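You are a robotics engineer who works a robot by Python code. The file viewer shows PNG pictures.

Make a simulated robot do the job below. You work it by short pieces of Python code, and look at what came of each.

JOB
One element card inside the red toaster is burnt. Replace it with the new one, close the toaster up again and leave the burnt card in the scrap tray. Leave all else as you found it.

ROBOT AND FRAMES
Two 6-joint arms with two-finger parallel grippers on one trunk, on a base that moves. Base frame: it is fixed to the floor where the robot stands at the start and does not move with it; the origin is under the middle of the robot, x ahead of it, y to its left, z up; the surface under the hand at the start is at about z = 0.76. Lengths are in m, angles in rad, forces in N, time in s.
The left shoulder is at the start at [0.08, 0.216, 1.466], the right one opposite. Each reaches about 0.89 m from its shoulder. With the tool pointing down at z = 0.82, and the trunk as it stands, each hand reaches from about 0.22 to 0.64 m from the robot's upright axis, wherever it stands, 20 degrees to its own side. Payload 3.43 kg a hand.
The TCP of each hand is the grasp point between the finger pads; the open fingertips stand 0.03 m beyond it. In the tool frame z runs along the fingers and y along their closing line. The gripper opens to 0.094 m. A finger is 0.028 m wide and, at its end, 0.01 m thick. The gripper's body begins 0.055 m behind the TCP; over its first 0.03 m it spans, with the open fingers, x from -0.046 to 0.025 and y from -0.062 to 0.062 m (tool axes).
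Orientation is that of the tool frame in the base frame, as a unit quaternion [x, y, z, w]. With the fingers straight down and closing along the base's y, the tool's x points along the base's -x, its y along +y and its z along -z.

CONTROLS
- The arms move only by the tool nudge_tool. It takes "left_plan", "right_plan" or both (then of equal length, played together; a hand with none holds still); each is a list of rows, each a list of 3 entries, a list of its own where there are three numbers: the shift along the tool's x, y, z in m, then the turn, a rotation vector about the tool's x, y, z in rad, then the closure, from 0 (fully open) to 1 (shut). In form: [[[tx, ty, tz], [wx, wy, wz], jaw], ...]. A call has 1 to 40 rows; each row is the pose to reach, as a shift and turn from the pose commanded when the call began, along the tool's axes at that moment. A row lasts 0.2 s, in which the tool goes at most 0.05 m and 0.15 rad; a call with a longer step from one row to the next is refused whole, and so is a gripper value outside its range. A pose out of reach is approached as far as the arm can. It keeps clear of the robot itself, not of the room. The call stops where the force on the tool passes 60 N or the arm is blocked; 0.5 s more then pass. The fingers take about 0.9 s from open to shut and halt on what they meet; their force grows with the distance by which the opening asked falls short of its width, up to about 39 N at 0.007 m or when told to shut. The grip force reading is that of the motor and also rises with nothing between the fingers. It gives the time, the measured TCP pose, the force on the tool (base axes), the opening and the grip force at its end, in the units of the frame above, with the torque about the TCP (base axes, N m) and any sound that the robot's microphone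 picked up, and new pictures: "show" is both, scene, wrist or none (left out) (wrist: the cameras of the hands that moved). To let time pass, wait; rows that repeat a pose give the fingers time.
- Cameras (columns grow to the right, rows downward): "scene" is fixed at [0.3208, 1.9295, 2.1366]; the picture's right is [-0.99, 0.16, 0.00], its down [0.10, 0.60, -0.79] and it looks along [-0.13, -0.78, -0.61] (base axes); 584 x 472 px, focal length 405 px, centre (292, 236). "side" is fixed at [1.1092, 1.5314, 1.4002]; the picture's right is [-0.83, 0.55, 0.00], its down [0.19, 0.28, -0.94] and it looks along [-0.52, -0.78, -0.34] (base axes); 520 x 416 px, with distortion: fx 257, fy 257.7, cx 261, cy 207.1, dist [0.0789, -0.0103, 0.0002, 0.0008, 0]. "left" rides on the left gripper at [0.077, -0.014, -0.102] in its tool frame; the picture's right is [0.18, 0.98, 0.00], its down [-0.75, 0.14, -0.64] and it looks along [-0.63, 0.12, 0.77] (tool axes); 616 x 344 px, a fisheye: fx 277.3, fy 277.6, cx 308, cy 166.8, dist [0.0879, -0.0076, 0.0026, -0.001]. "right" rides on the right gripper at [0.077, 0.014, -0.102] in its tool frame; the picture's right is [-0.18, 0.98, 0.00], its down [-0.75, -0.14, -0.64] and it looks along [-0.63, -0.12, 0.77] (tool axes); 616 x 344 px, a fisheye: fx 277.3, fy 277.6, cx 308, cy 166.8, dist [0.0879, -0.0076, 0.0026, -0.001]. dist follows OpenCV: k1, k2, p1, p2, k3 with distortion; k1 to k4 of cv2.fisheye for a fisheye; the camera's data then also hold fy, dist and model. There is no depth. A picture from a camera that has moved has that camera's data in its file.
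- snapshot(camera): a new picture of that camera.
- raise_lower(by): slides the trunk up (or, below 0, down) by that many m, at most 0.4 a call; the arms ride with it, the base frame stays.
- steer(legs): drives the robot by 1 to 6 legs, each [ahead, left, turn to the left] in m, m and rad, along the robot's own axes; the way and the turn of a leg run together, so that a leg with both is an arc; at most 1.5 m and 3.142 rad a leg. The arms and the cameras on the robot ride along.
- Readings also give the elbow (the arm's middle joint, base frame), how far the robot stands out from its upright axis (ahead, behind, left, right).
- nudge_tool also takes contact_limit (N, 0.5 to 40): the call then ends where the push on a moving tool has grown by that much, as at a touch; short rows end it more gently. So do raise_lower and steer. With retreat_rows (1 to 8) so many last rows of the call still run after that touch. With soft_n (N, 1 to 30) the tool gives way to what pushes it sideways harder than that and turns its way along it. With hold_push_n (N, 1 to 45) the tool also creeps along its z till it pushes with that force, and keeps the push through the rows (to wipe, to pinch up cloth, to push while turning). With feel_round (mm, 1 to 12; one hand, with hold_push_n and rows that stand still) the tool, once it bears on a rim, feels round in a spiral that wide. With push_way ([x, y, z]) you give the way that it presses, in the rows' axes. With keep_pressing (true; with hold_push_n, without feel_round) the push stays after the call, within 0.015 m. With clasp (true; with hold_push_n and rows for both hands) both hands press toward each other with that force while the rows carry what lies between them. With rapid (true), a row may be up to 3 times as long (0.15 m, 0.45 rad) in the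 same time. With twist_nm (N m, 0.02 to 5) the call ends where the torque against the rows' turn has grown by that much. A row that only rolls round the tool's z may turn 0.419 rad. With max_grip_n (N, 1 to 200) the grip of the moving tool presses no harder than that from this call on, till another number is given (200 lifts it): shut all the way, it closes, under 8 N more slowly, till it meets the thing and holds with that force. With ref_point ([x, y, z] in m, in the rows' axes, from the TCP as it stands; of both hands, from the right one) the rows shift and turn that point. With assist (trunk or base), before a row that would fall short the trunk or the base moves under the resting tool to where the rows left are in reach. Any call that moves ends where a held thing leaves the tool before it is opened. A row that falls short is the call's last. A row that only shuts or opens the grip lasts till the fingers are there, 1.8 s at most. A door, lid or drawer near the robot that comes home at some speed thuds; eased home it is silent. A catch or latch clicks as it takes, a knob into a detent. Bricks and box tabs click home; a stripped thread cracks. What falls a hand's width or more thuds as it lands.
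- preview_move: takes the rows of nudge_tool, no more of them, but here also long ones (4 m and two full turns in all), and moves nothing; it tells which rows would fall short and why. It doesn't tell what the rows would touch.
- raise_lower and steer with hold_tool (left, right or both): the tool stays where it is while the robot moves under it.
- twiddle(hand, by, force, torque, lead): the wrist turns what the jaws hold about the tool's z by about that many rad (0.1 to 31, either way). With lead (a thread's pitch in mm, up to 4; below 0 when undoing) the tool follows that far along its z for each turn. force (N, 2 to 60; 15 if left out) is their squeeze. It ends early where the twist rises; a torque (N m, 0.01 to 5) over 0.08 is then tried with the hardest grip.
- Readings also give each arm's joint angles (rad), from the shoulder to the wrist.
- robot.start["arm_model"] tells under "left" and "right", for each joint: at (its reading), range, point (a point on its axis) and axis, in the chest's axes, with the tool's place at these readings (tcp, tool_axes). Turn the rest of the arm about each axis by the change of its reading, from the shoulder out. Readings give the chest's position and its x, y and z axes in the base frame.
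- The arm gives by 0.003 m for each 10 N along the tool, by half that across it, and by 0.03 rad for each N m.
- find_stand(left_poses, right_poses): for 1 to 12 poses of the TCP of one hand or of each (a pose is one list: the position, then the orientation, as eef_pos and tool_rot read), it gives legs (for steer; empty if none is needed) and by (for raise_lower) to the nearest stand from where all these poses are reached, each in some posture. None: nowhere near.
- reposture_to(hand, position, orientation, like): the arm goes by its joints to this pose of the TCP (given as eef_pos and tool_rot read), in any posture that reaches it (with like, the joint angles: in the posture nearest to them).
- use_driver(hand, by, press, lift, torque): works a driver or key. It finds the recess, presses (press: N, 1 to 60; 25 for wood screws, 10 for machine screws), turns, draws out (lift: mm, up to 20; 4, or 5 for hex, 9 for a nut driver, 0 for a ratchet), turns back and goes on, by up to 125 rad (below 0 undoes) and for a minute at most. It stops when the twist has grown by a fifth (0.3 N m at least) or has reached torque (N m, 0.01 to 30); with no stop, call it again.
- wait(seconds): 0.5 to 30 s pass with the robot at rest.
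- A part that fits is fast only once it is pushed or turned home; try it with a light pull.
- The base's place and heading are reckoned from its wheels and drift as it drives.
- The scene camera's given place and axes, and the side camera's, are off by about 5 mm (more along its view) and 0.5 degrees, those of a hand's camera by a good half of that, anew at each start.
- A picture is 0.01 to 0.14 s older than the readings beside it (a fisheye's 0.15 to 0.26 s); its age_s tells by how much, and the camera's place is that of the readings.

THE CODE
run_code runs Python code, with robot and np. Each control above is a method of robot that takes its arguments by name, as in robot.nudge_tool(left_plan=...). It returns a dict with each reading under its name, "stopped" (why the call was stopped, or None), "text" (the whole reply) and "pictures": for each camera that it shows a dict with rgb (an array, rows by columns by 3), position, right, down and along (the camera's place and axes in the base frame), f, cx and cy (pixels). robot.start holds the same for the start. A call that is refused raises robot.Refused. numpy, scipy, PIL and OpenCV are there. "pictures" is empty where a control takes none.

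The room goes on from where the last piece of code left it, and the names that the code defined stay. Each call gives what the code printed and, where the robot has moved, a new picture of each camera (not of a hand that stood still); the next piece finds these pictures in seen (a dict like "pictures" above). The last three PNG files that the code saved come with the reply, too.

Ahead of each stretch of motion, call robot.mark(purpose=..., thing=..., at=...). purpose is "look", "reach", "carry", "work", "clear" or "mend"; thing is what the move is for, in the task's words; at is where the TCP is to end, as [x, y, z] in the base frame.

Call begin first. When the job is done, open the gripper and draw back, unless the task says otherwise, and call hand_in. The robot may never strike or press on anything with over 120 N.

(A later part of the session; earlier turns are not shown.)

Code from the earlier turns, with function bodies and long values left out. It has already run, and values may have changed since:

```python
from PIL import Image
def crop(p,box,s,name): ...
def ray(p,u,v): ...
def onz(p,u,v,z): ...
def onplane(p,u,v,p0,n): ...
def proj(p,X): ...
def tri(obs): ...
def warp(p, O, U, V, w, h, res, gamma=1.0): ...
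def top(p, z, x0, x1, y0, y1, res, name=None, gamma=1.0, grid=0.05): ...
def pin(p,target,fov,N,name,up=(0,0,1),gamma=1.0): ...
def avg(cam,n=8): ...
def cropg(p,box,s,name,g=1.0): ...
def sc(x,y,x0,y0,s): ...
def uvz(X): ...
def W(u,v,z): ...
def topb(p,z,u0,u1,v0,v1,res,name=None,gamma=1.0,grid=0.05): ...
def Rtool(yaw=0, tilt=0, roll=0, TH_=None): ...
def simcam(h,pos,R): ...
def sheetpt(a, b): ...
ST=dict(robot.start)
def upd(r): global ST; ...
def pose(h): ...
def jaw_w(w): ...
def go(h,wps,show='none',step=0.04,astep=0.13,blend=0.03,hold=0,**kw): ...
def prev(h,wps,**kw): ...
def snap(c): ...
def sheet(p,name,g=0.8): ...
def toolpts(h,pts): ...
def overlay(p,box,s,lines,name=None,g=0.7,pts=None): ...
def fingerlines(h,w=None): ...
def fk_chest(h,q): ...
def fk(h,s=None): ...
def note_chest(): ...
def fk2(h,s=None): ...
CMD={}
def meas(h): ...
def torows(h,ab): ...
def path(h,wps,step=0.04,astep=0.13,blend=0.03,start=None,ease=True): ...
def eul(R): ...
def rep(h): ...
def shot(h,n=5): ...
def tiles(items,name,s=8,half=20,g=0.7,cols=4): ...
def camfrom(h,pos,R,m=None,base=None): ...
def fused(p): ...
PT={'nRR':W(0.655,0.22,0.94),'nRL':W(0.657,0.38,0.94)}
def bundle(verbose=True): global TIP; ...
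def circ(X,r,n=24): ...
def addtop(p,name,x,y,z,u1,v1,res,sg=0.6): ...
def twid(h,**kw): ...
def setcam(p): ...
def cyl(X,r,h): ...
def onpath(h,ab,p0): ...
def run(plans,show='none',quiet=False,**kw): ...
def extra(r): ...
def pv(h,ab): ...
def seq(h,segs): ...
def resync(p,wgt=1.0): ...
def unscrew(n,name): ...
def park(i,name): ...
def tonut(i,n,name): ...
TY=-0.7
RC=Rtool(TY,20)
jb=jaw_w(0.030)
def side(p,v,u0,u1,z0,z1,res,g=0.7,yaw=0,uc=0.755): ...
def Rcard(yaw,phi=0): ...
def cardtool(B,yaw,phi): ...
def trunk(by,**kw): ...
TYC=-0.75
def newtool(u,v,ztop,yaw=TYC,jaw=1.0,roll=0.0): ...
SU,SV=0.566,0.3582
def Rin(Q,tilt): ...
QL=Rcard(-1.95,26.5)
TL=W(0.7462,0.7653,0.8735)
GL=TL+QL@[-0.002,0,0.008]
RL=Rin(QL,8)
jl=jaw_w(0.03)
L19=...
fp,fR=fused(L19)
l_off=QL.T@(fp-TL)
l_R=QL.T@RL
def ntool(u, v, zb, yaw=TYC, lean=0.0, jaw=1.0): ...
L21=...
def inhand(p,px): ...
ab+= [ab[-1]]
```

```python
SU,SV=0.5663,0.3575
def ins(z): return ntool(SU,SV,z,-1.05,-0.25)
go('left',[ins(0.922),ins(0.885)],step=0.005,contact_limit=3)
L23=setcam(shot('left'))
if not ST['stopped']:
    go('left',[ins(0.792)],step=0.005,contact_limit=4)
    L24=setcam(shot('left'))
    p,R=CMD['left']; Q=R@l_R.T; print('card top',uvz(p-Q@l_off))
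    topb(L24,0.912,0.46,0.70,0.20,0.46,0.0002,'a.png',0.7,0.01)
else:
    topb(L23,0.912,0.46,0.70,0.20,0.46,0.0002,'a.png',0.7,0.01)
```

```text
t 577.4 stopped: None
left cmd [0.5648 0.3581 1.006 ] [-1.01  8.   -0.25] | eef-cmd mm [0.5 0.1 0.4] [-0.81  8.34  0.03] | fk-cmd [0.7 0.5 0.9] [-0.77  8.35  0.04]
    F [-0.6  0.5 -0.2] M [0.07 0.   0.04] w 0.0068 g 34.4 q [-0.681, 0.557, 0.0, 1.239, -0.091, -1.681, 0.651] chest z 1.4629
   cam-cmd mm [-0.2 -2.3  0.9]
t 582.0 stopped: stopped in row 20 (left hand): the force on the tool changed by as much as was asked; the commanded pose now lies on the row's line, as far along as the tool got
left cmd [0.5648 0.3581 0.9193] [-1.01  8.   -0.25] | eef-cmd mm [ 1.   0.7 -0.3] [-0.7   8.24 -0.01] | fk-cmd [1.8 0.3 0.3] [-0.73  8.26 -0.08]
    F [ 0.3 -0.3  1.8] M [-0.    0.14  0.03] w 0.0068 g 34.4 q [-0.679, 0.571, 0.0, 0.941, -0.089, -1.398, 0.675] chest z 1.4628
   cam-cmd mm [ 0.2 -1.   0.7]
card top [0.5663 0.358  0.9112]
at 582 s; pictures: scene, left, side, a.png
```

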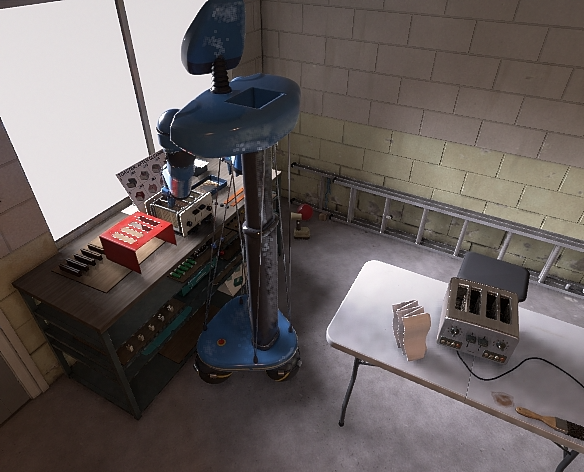

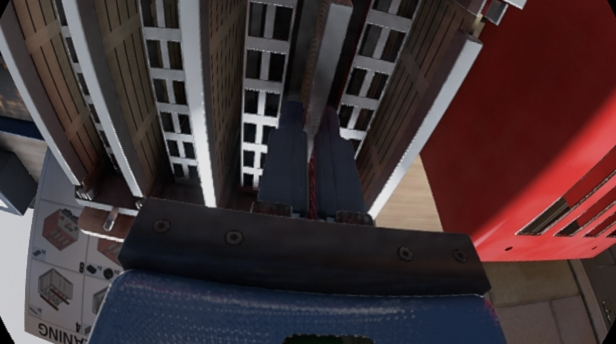

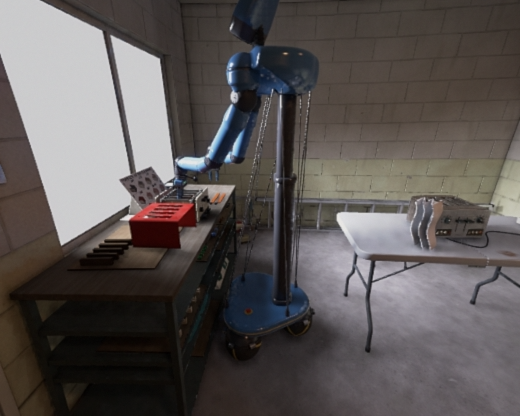

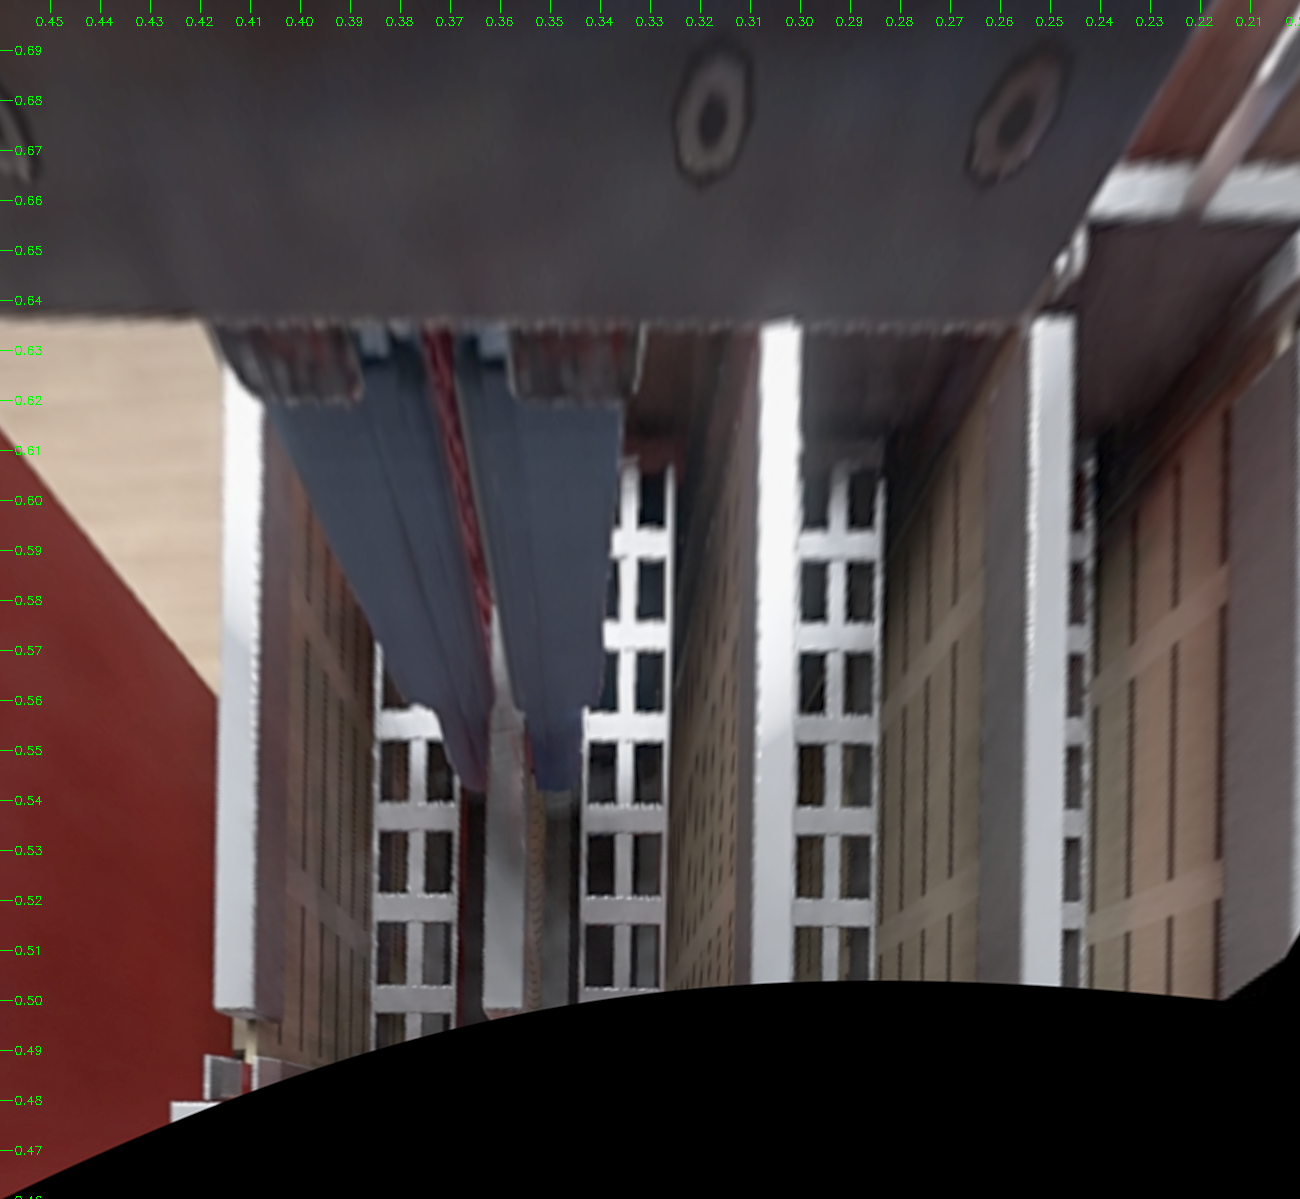

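```python
robot.mark(purpose='work',thing='new element card: press home',at=ins(0.797)[0].tolist())
go('left',[ins(0.792)],step=0.0015,contact_limit=10,ease=False) if 0 else run({'left':path('left',[ins(0.792)],step=0.0015,ease=False)},contact_limit=10)
L25=setcam(shot('left'))
fp,fR=fused(L25); Q=fR@l_R.T; print('card top',uvz(fp-Q@l_off))
a=cropg(L24,(220,0,520,240),2.5,None,0.6); b=cropg(L25,(220,0,520,240),2.5,None,0.6)
Image.fromarray(np.hstack([a,b])).save('a.png')
```

```text
t 583.8 stopped: stopped in row 5 (left hand): the force on the tool changed by as much as was asked; the commanded pose now lies on the row's line, as far along as the tool got
left cmd [0.5648 0.3581 0.9192] [-1.01  8.   -0.25] | eef-cmd mm [ 1.1  0.7 -0.3] [-0.7  8.2  0.1] | fk-cmd [1.8 0.3 0.3] [-0.73  8.26 -0.08]
    F [0.  0.8 1.3] M [0.06 0.09 0.07] w 0.0068 g 34.4 q [-0.679, 0.571, 0.0, 0.941, -0.089, -1.398, 0.675] chest z 1.4628
   cam-cmd mm [ 0.3 -1.   0.6]
card top [0.5674 0.3582 0.9114]
at 584 s; pictures: scene, side, a.png
```

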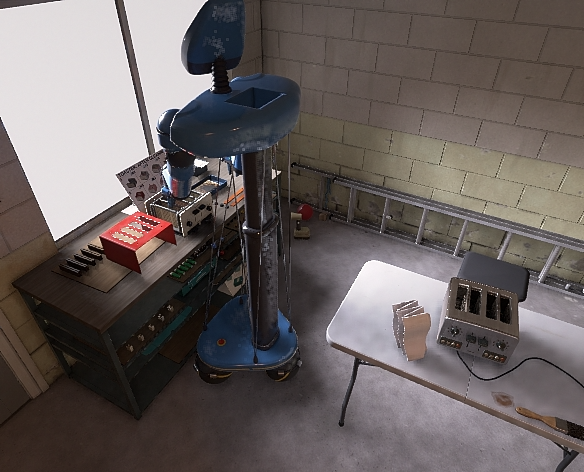

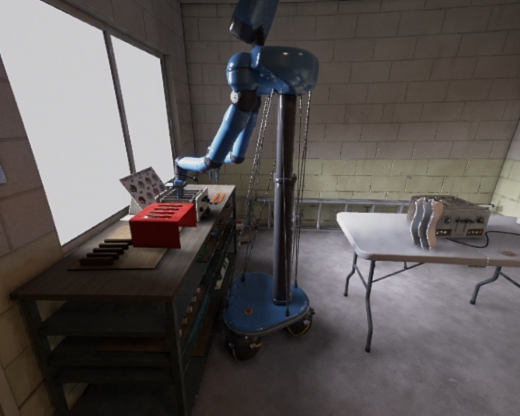

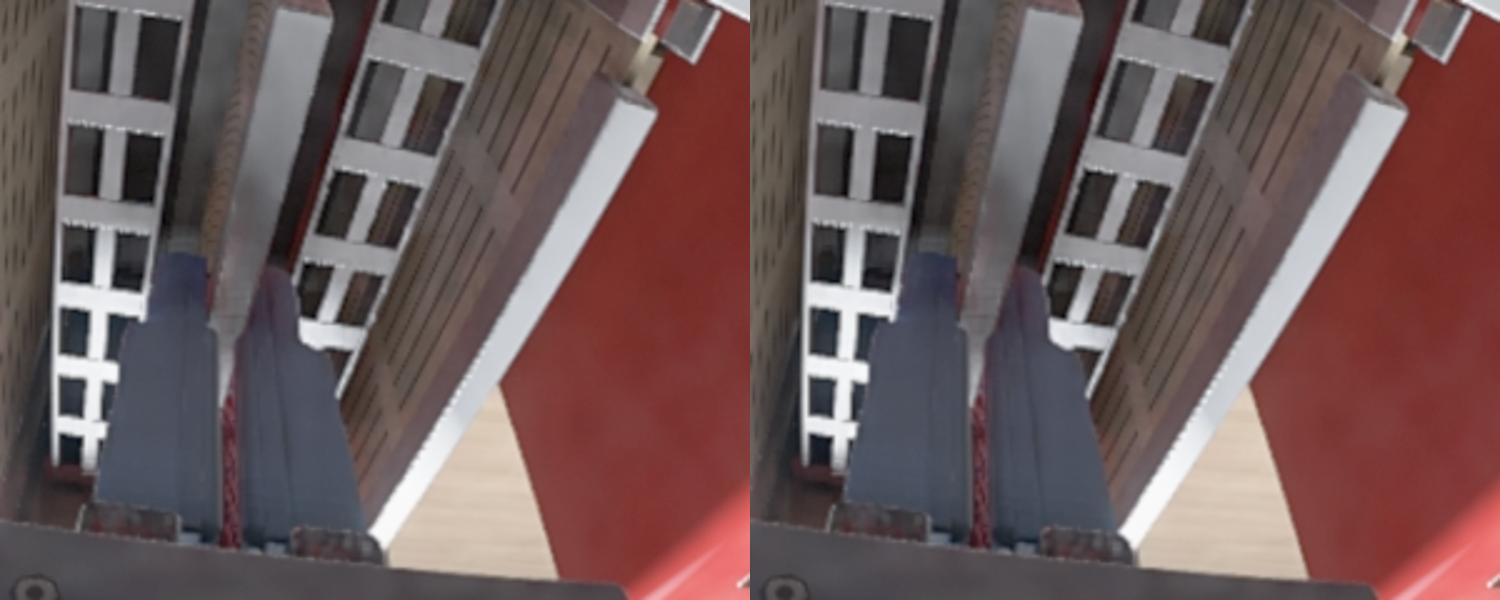

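```python
p,R=CMD['left']; jl=jaw_w(0.028)
robot.mark(purpose='clear',thing='new element card',at=W(0.55,0.58,1.0).tolist())
run({'left':[(p,R,jl)]},quiet=True); rep('left')
abl=path('left',[(p+[0,0,0.055],R,jl),(W(0.55,0.45,1.0),Rtool(TY,16),jaw_w(0.034)),(W(0.55,0.64,0.985),RC,jaw_w(0.034))],step=0.035,blend=0.015)
RBAR2=Rtool(-90.9,0,-0.6)
abr=path('right',[(W(0.445,-0.074,0.815),RBAR2,jb)],step=0.025)
if ST['left_gripper_width']>0.02 and pv('left',abl) and pv('right',abr):
    robot.mark(purpose='reach',thing='rear bar on the bench',at=W(0.445,-0.074,0.79).tolist())
    run({'left':abl+[abl[-1]],'right':abr})
    R36=shot('right'); resync(R36,0.6); setcam(R36); L26=shot('left'); resync(L26,0.6); setcam(L26)
    topb(R36,0.772,0.37,0.50,-0.21,-0.01,0.00015,'a.png',0.8,0.01)
    cropg(L26,(0,0,160,170),6,'b.png',0.7)
```

```text
left cmd [0.5648 0.3581 0.9192] [-1.01  8.   -0.25] | eef-cmd mm [ 1.2  0.6 -0.6] [-0.7  8.2  0.1] | fk-cmd [ 1.6  0.3 -0.3] [-0.74  8.26 -0.08]
    F [0.4 0.  0.3] M [0.03 0.01 0.02] w 0.0276 g 0.0 q [-0.679, 0.571, 0.0, 0.939, -0.089, -1.396, 0.675] chest z 1.4628
preview 11 every row is in reach
preview 6 every row is in reach
t 587.3 stopped: None
left cmd [0.55  0.64  0.985] [-0.7 20.   0. ] | eef-cmd mm [-2.1 -0.7 -0.6] [-0.67 19.91  0.02] | fk-cmd [-1.6 -0.7  0.7] [-0.59 20.03  0.04]
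    F [-0.7 -0.5 -0.2] M [ 0.04  0.   -0.01] w 0.0338 g 0.0 q [-0.162, 0.056, 0.0, 1.868, -0.052, -1.578, 0.141] chest z 1.4629
right cmd [ 0.445 -0.074  0.815] [-90.9  -0.   -0.6] | eef-cmd mm [0.8 0.7 0.5] [-90.52   0.31   0.1 ] | fk-cmd [1.3 1.9 1.1] [-90.64   0.2    0.04]
    F [ 0.3 -0.  -0.1] M [ 0.01 -0.02 -0.03] w 0.03 g 0.1 q [0.799, 0.412, 0.0, 0.874, -0.002, -1.283, 0.785] chest z 1.4629
   cam-cmd mm [-0.1  1.1 -1.1]
resync [1.2 1.3 0.4]
   cam-cmd mm [-3.1 -2.8  0.2]
resync [-2.1 -1.2  0.3]
at 587 s; pictures: scene, right, left, side, a.png, b.png
```

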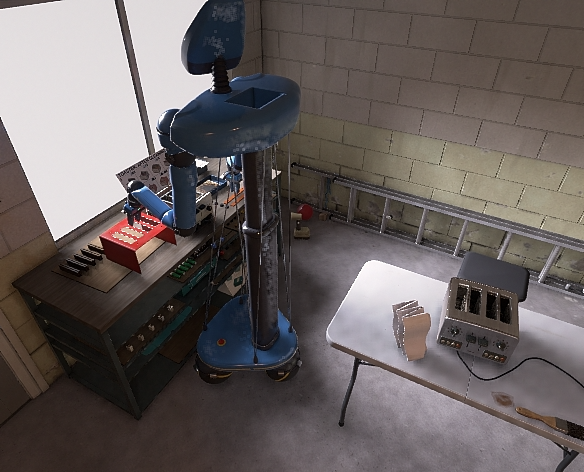

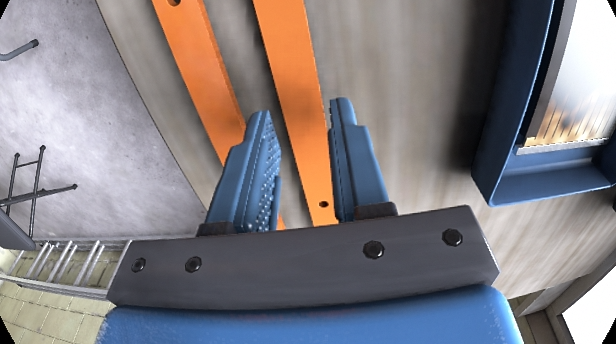

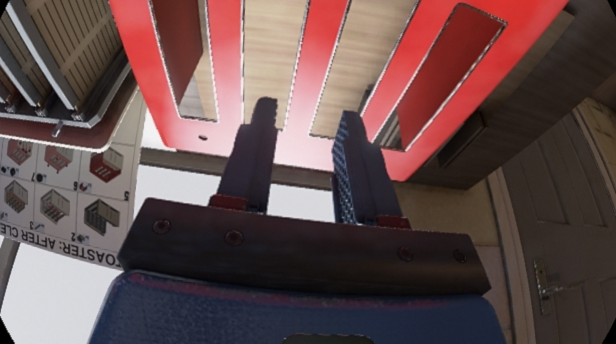

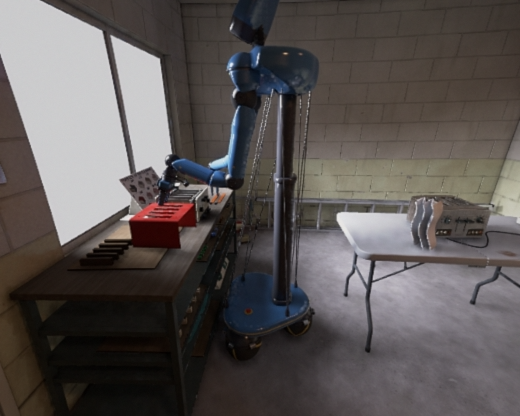

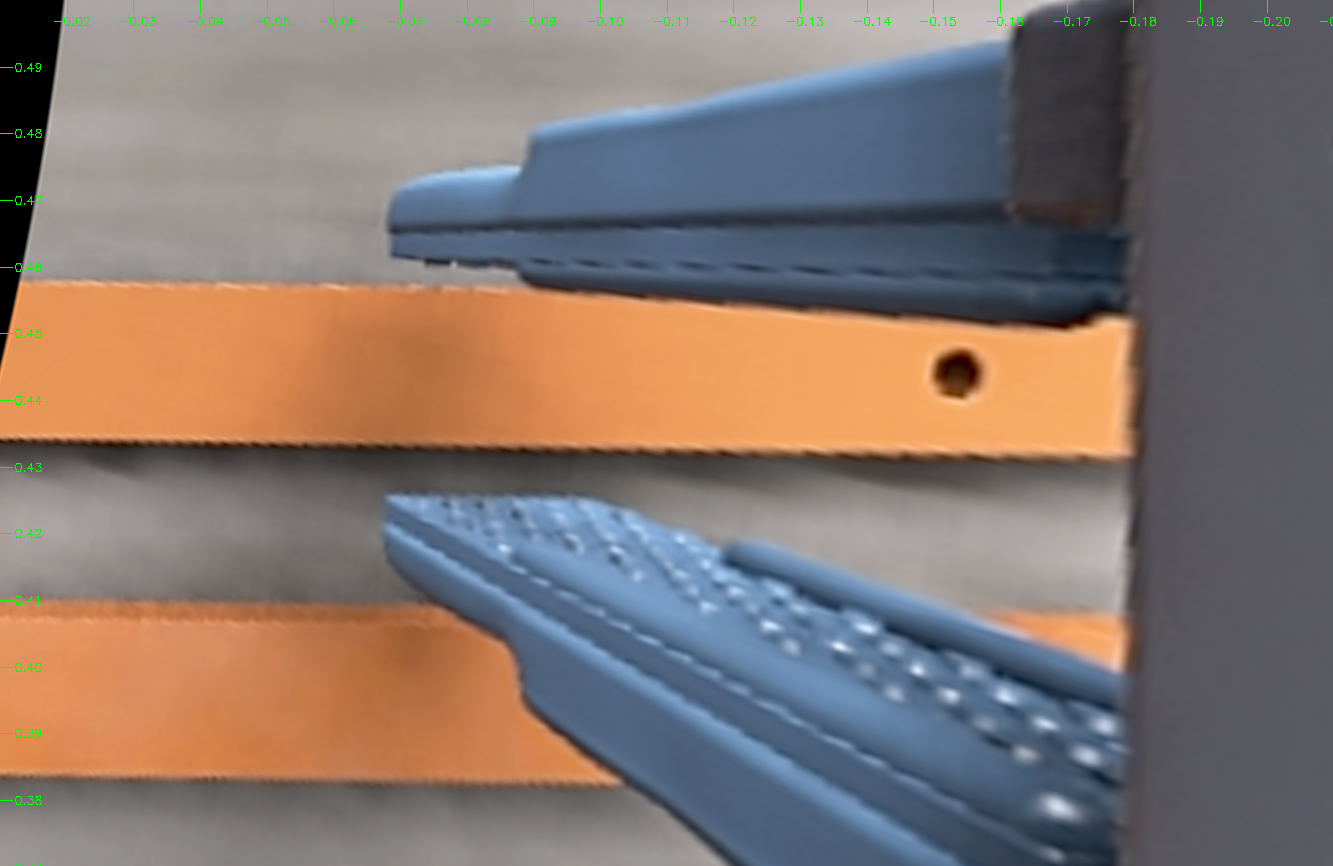

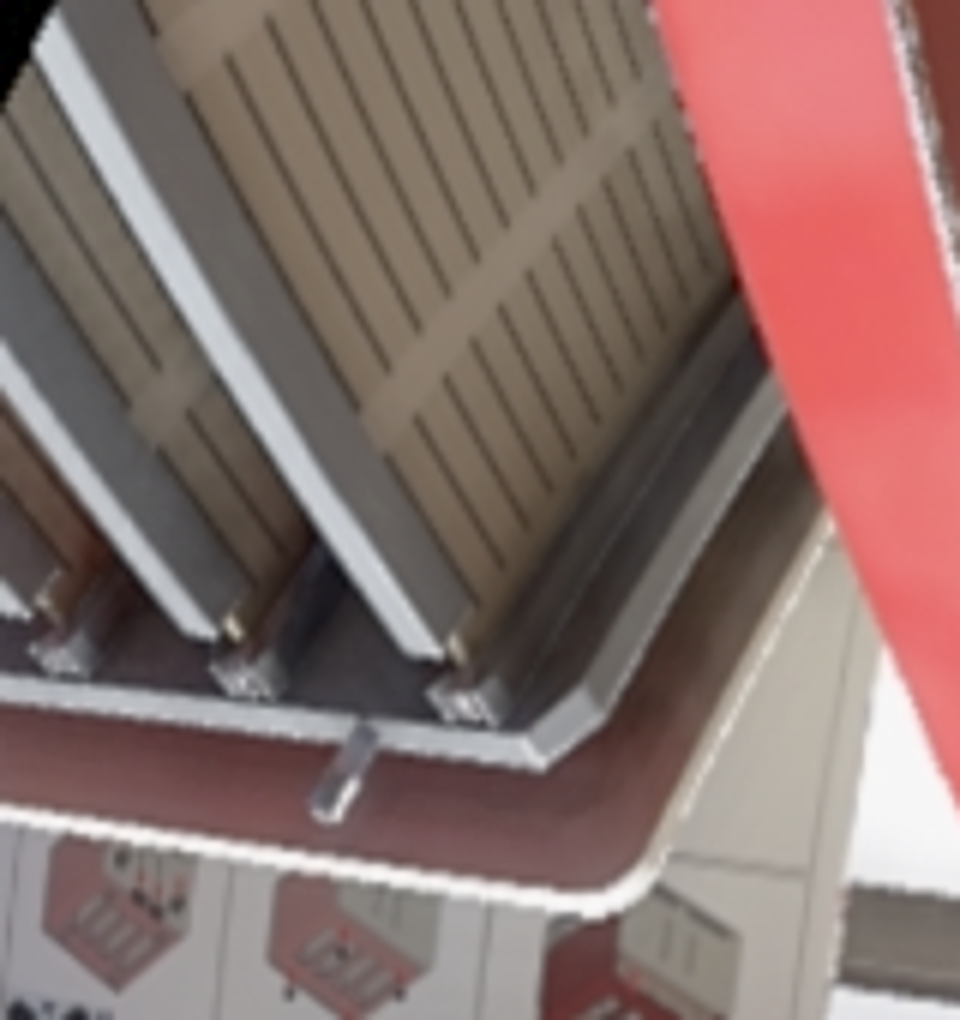

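```python
RBAR2=Rtool(-91.25,-0.2,-0.65)
G=W(0.4451,-0.074,0.7905)
go('right',[(G,RBAR2,jb)],step=0.006,contact_limit=3)
run({'right':[(CMD['right'][0],RBAR2,1.0)]},max_grip_n=25)
R37=shot('right'); resync(R37,0.4); setcam(R37); print('grip pose',uvz(fused(R37)[0]),eul(fused(R37)[1]))
topb(R37,0.771,0.37,0.50,-0.21,-0.01,0.00015,'a.png',0.8,0.01)
for n_ in ('nRR','nRL','nFR','nFL'): print(n_,uvz(PT[n_]))
```

```text
t 588.8 stopped: None
right cmd [ 0.4451 -0.074   0.7905] [-91.25  -0.2   -0.65] | eef-cmd mm [ 0.4 -1.4  1.2] [-91.14  -0.25  -0.26] | fk-cmd [ 1.3 -0.5  1.5] [-91.25  -0.36  -0.37]
    F [ 0.4 -0.1  0.1] M [0.02 0.   0.04] w 0.03 g 0.0 q [0.803, 0.489, 0.0, 0.661, 0.0, -1.159, 0.791] chest z 1.4629
t 589.7 stopped: None
right cmd [ 0.4451 -0.074   0.7905] [-91.25  -0.2   -0.65] | eef-cmd mm [ 1.  -1.8  0.5] [-91.19  -0.31  -0.1 ] | fk-cmd [ 1.3 -1.7  1.6] [-91.26  -0.23  -0.02]
    F [-0.  -0.3 -0.4] M [ 0.04 -0.01  0.01] w 0.0231 g 22.6 q [0.806, 0.487, 0.0, 0.665, 0.003, -1.155, 0.787] chest z 1.4629
   cam-cmd mm [ 0.3 -2.   0.4]
resync [ 1.3 -1.8  1. ]
grip pose [ 0.4462 -0.0756  0.7914] [-91.24  -0.27  -0.16]
nRR [0.6578 0.2224 0.9389]
nRL [0.6602 0.3839 0.9388]
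nFR [0.4722 0.2243 0.9389]
nFL [0.4751 0.3862 0.9389]
at 590 s; pictures: scene, right, side, a.png
```

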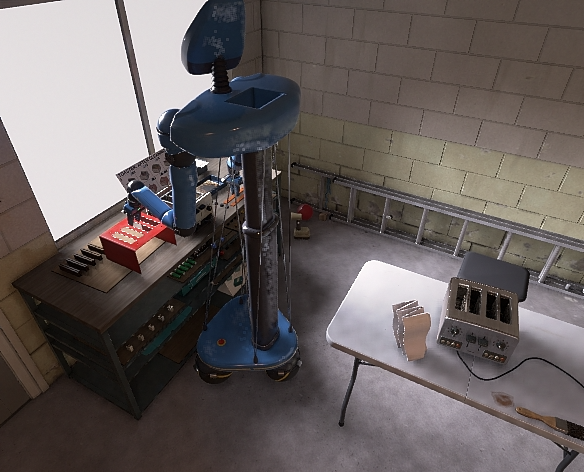

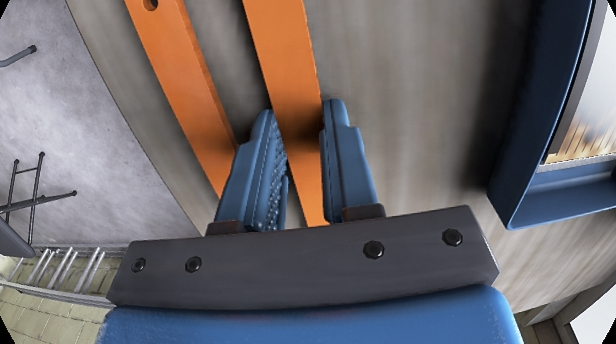

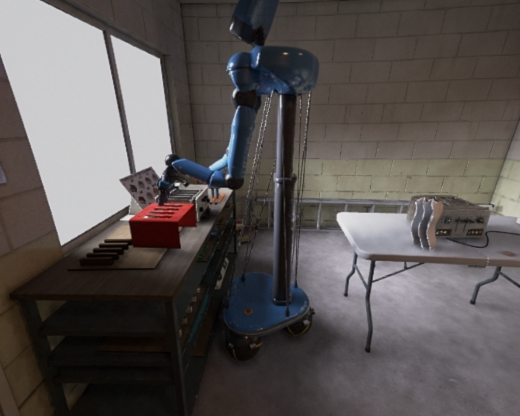

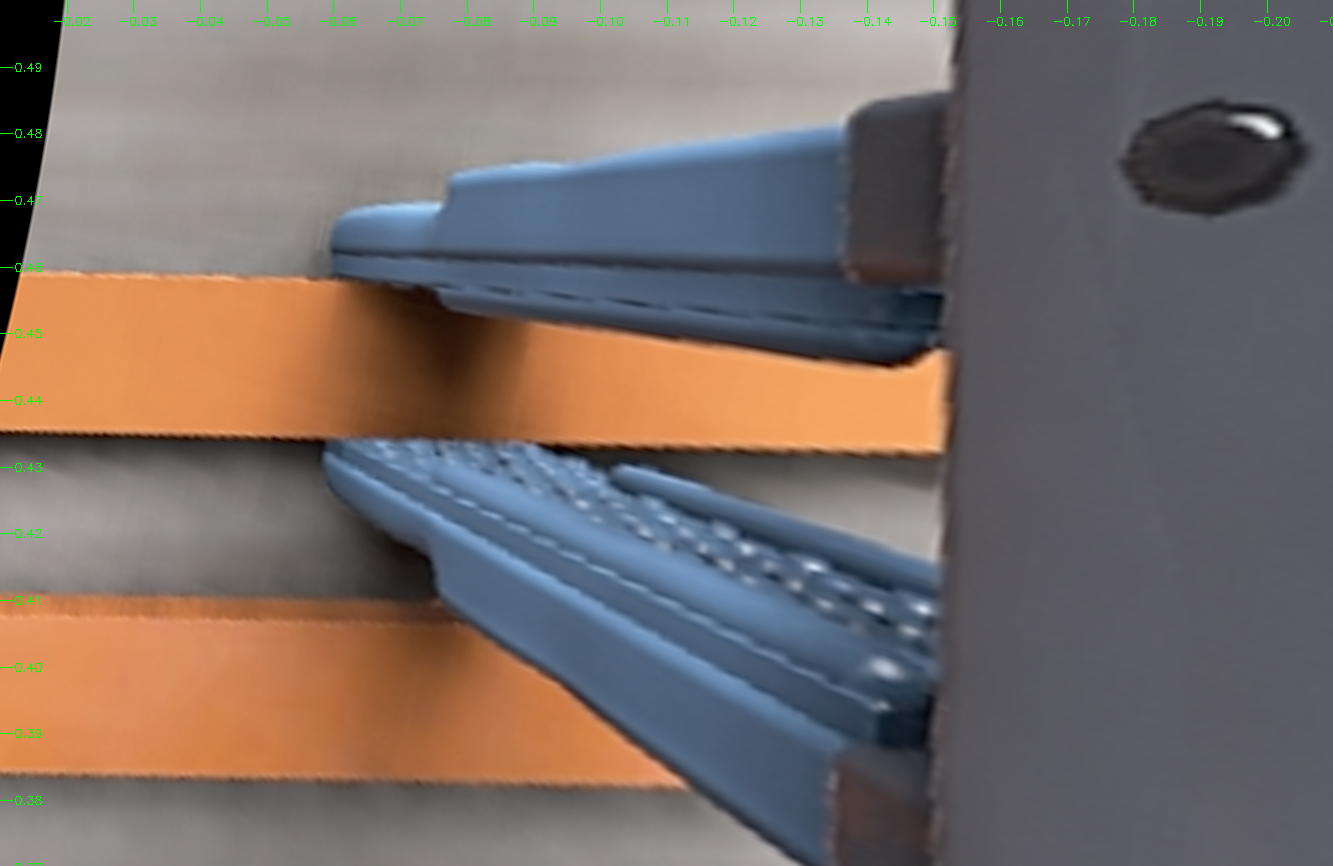

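```python
a=topb(R36,0.771,0.375,0.415,-0.02,0.02,0.0001,None,0.8,0.01); b=topb(R37,0.771,0.375,0.415,-0.02,0.02,0.0001,None,0.8,0.01)
Image.fromarray(np.hstack([a,b])).save('c.png')
RB2=Rtool(-90.85,0,-0.3)
robot.mark(purpose='carry',thing='rear bar back onto its studs',at=W(0.659,0.3016,0.941).tolist())
c=uvz(CMD['right'][0])
ab=path('right',[(W(c[0],c[1],0.86),RB2,1),(W(0.49,0.0,0.985),RB2,1),(W(0.65,0.285,0.99),RB2,1),(W(0.659,0.3016,0.98),RB2,1),(W(0.659,0.3016,0.9635),RB2,1)],step=0.028,blend=0.012); ab+=[ab[-1]]
if pv('right',ab):
    run({'right':ab})
    R38=shot('right'); resync(R38,0.6); setcam(R38); L27=setcam(shot('left'))
    topb(R38,0.9135,0.46,0.70,0.17,0.44,0.0002,'a.png',0.8,0.01)
    cropg(L27,(0,90,120,170),10,'b.png',0.7)
```

```text
preview 23 every row is in reach
t 594.7 stopped: None
right cmd [0.659  0.3016 0.9635] [-90.85  -0.    -0.3 ] | eef-cmd mm [-1.5 -0.6  2.1] [-90.68  -0.05   0.67] | fk-cmd [-1.9 -0.3  2.5] [-90.84  -0.04   0.57]
    F [ 0.3 -0.  -0.8] M [-0.   -0.01  0.03] w 0.023 g 22.2 q [-0.061, 0.55, 0.0, 1.129, 0.0, -1.669, 1.648] chest z 1.4629
   cam-cmd mm [-3.  -0.2  1.7]
resync [-1.6 -0.3  2.1]
   cam-cmd mm [-1.6 -2.   0. ]
at 595 s; pictures: scene, right, side, c.png, a.png, b.png
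```

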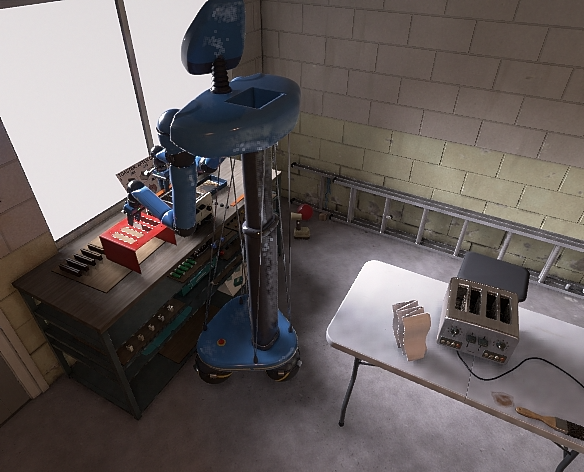

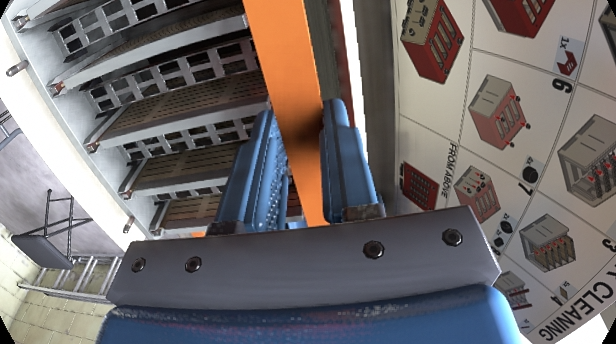

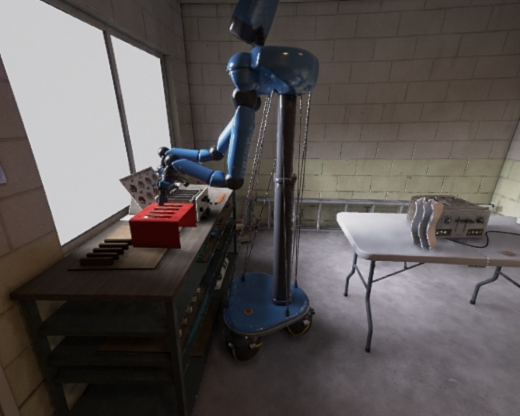

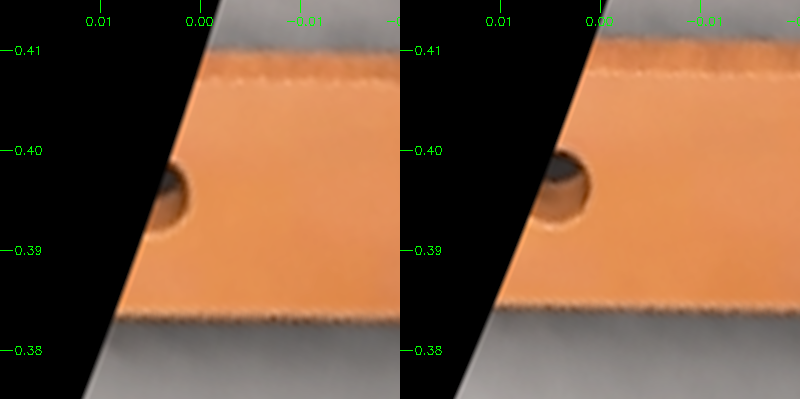

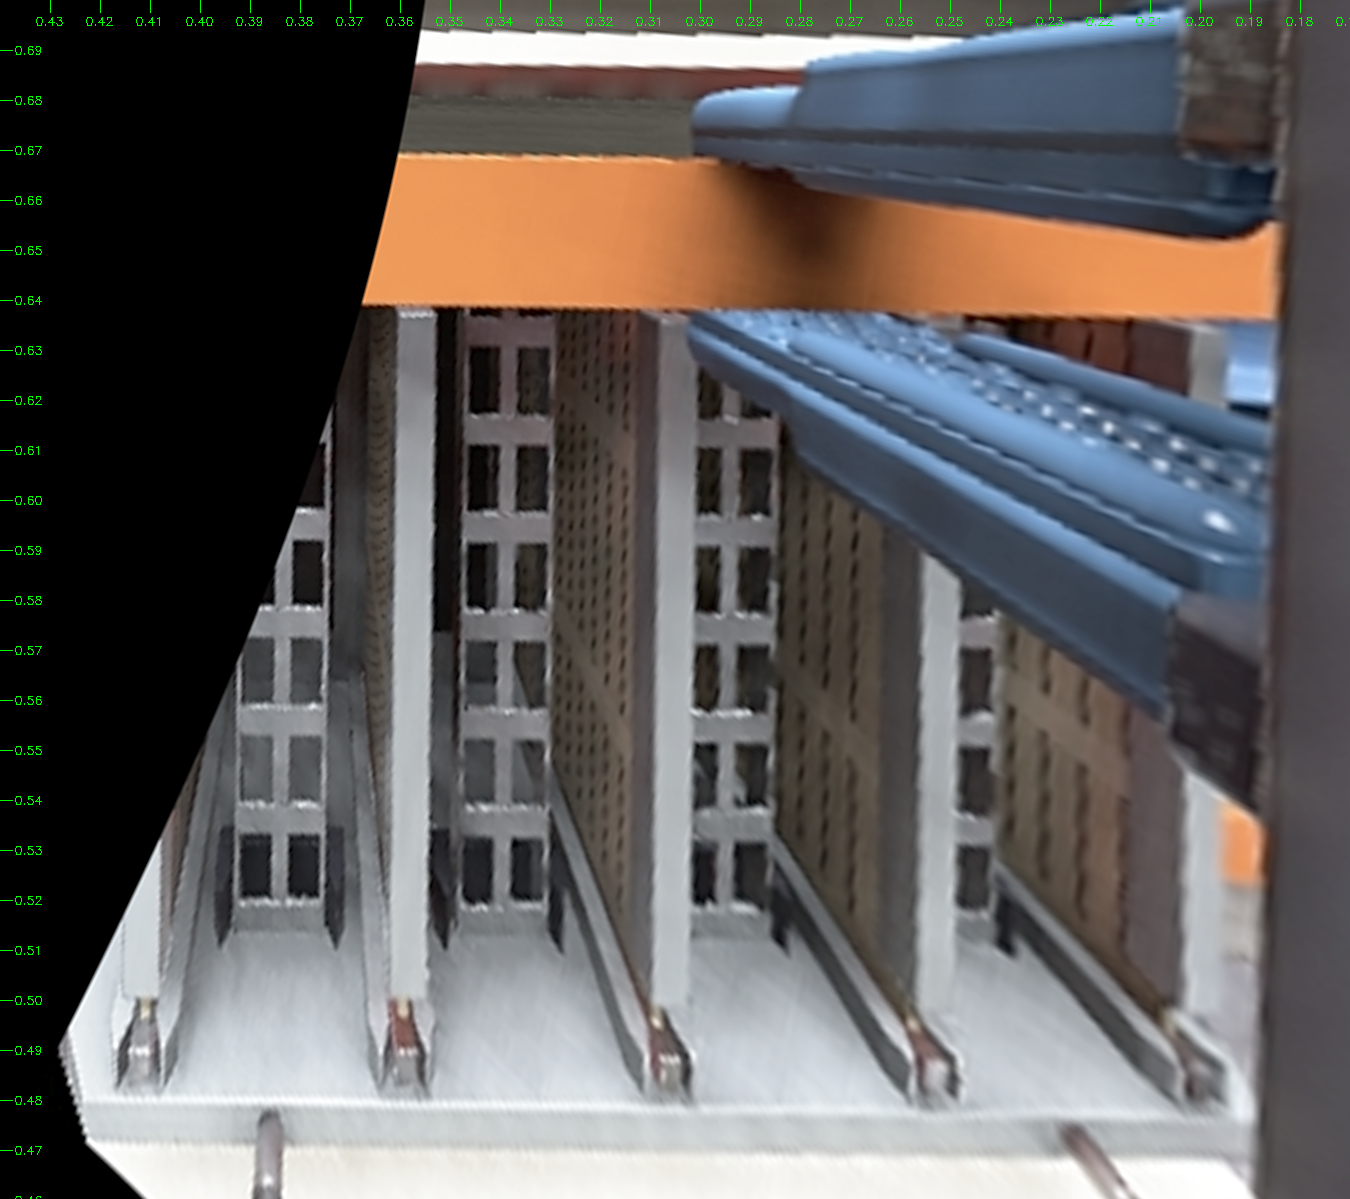

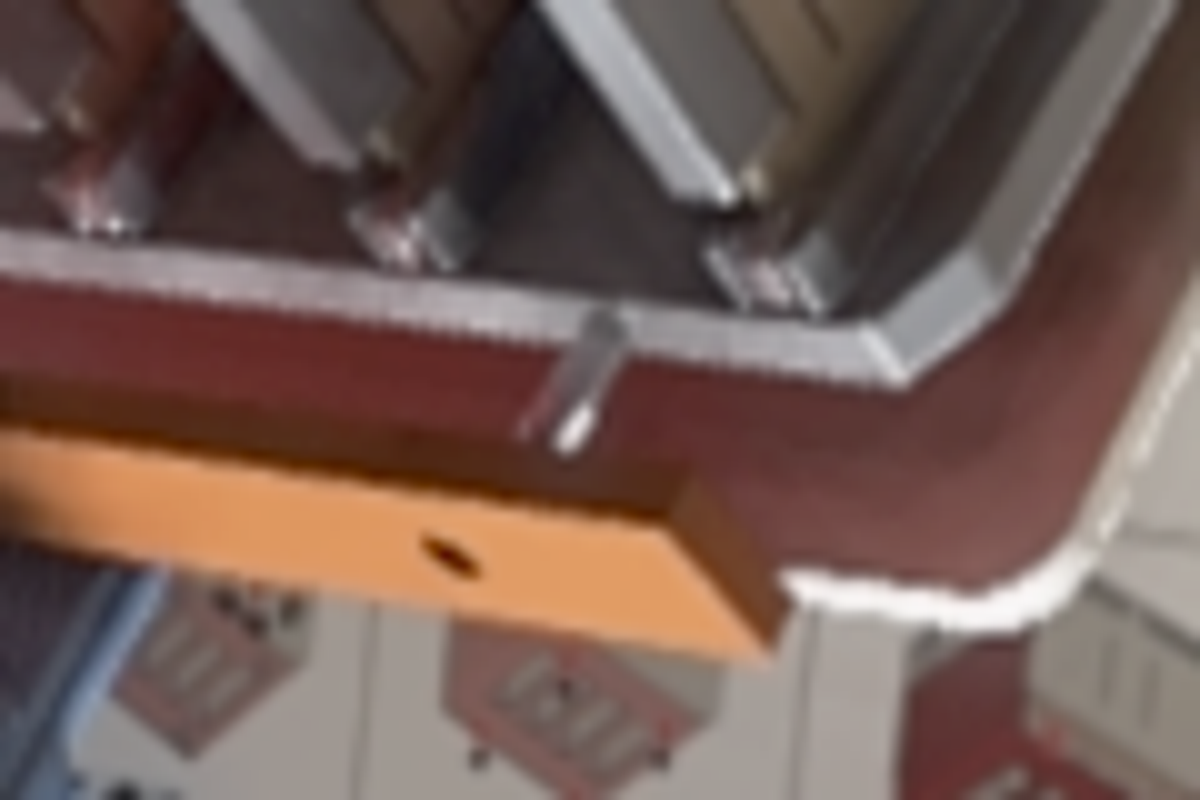

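```python
fp,fR=fused(R38); print('tcp',uvz(fp),eul(fR))
zb=fp[2]-0.021
sb=onz(L27,*sc(605,325,0,90,10),0.9125); print('stud base',uvz(sb))
for z in (zb-0.001,zb,zb+0.001): print('hole',round(z,4),uvz(onz(L27,*sc(450,558,0,90,10),z)))
cam=uvz(L27['position']); d=(uvz(sb)-cam)[:2]; d/=np.linalg.norm(d); perp=np.array([-d[1],d[0]]); print('perp',perp,(uvz(onz(L27,*sc(450,558,0,90,10),zb))-uvz(sb))[:2]@perp)
overlay(L27,(20,100,100,165),14,[[sb,sb+[0,0,0.019]],[sb+[0,0,0.019],np.array([sb[0],sb[1],zb])],circ(np.array([sb[0],sb[1],zb]),0.0037)],'a.png')
topb(R38,zb,0.62,0.70,0.19,0.40,0.00015,'b.png',0.8,0.01)
```

```text
tcp [0.6574 0.3013 0.9655] [-90.8   -0.04   0.41]
stud base [0.6595 0.3818 0.9125]
hole 0.9435 [0.659  0.3789 0.9435]
hole 0.9445 [0.657  0.3811 0.9445]
hole 0.9455 [0.6551 0.3833 0.9455]
perp [0.7428715  0.66943404] -0.002325782578993027
at 595 s; pictures: a.png, b.png
```

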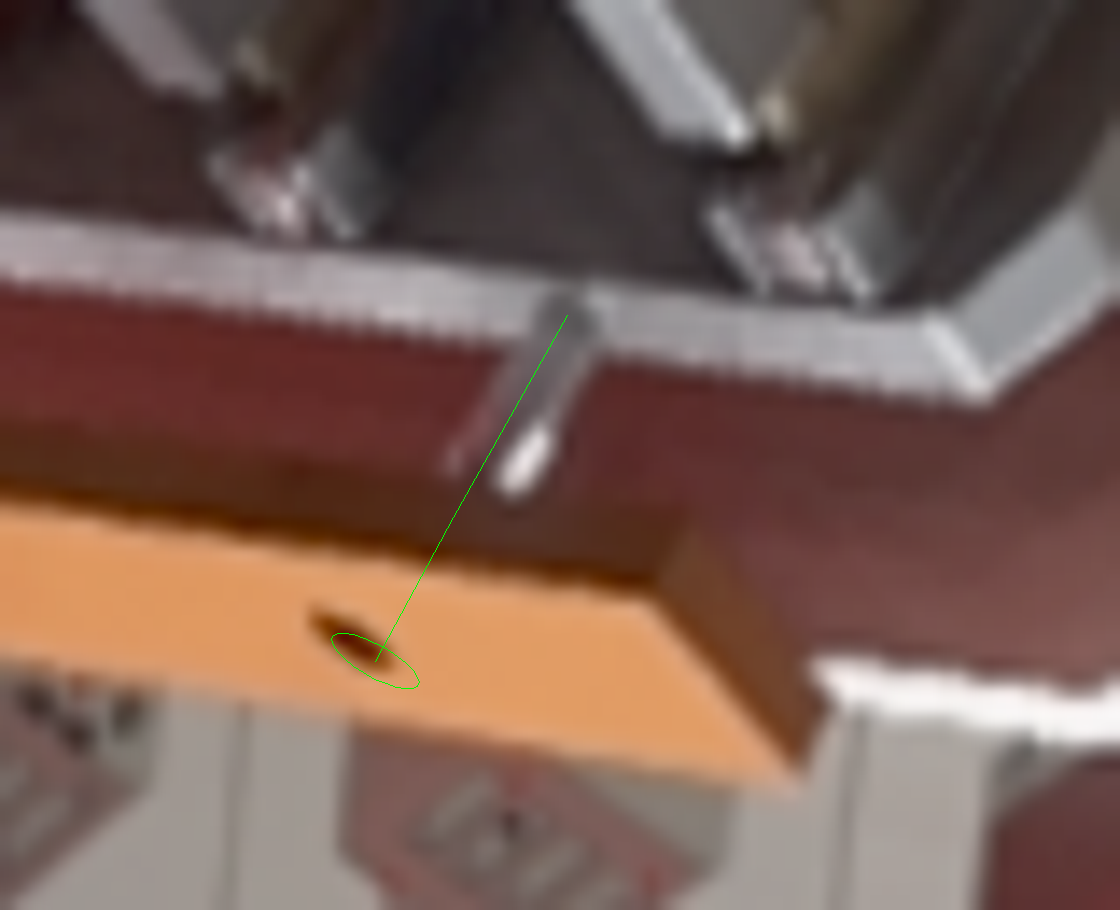

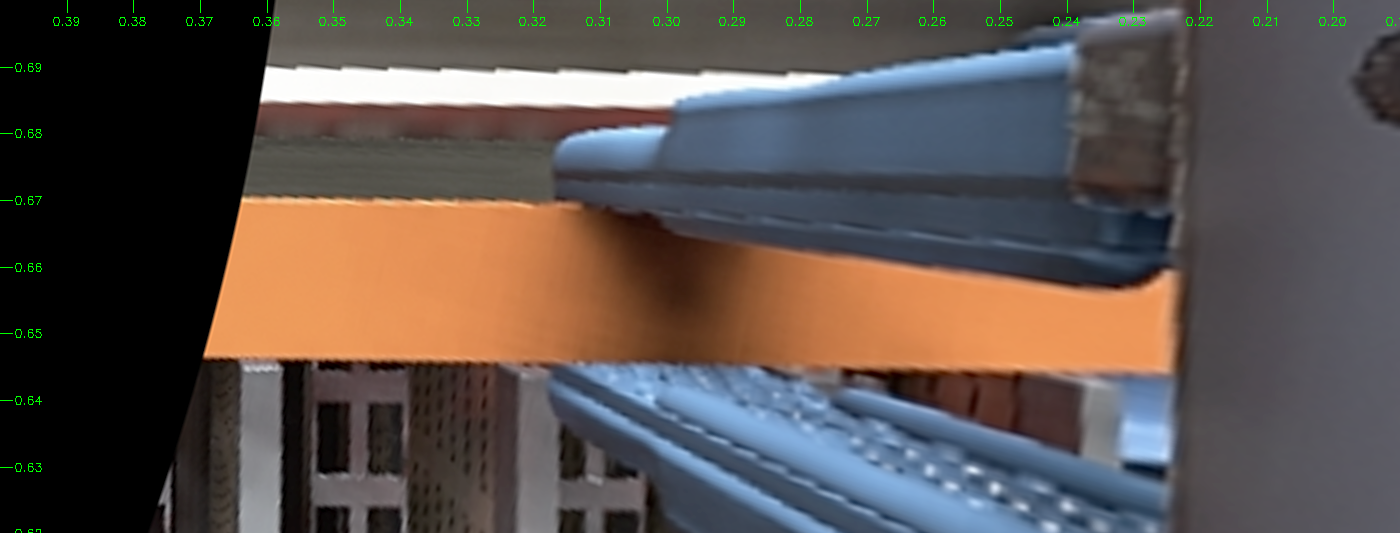

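```python
go('right',[(W(0.6594,0.3028,0.963),RB2,1),(W(0.6594,0.3028,0.936),RB2,1)],step=0.003,blend=0.0,contact_limit=2.5)
R39=setcam(shot('right')); L28=setcam(shot('left')); print(uvz(fused(R39)[0]))
cropg(L28,(0,90,120,170),10,'b.png',0.7)
```

```text
t 596.8 stopped: stopped in row 8 (right hand): the force on the tool changed by as much as was asked; the commanded pose now lies on the row's line, as far along as the tool got
right cmd [0.6594 0.3028 0.9497] [-90.85  -0.    -0.3 ] | eef-cmd mm [-1.2  1.  -0. ] [-90.68  -0.1    0.56] | fk-cmd [0.5 1.3 0. ] [-90.61  -0.16   0.62]
    F [-1.1  1.  -0.3] M [0.06 0.04 0.06] w 0.023 g 22.1 q [-0.065, 0.562, 0.0, 1.058, 0.002, -1.609, 1.648] chest z 1.4628
   cam-cmd mm [-0.9  0.5 -1.6]
   cam-cmd mm [-1.7 -1.9  0. ]
[0.6595 0.3036 0.9493]
at 597 s; pictures: scene, right, side, b.png
```

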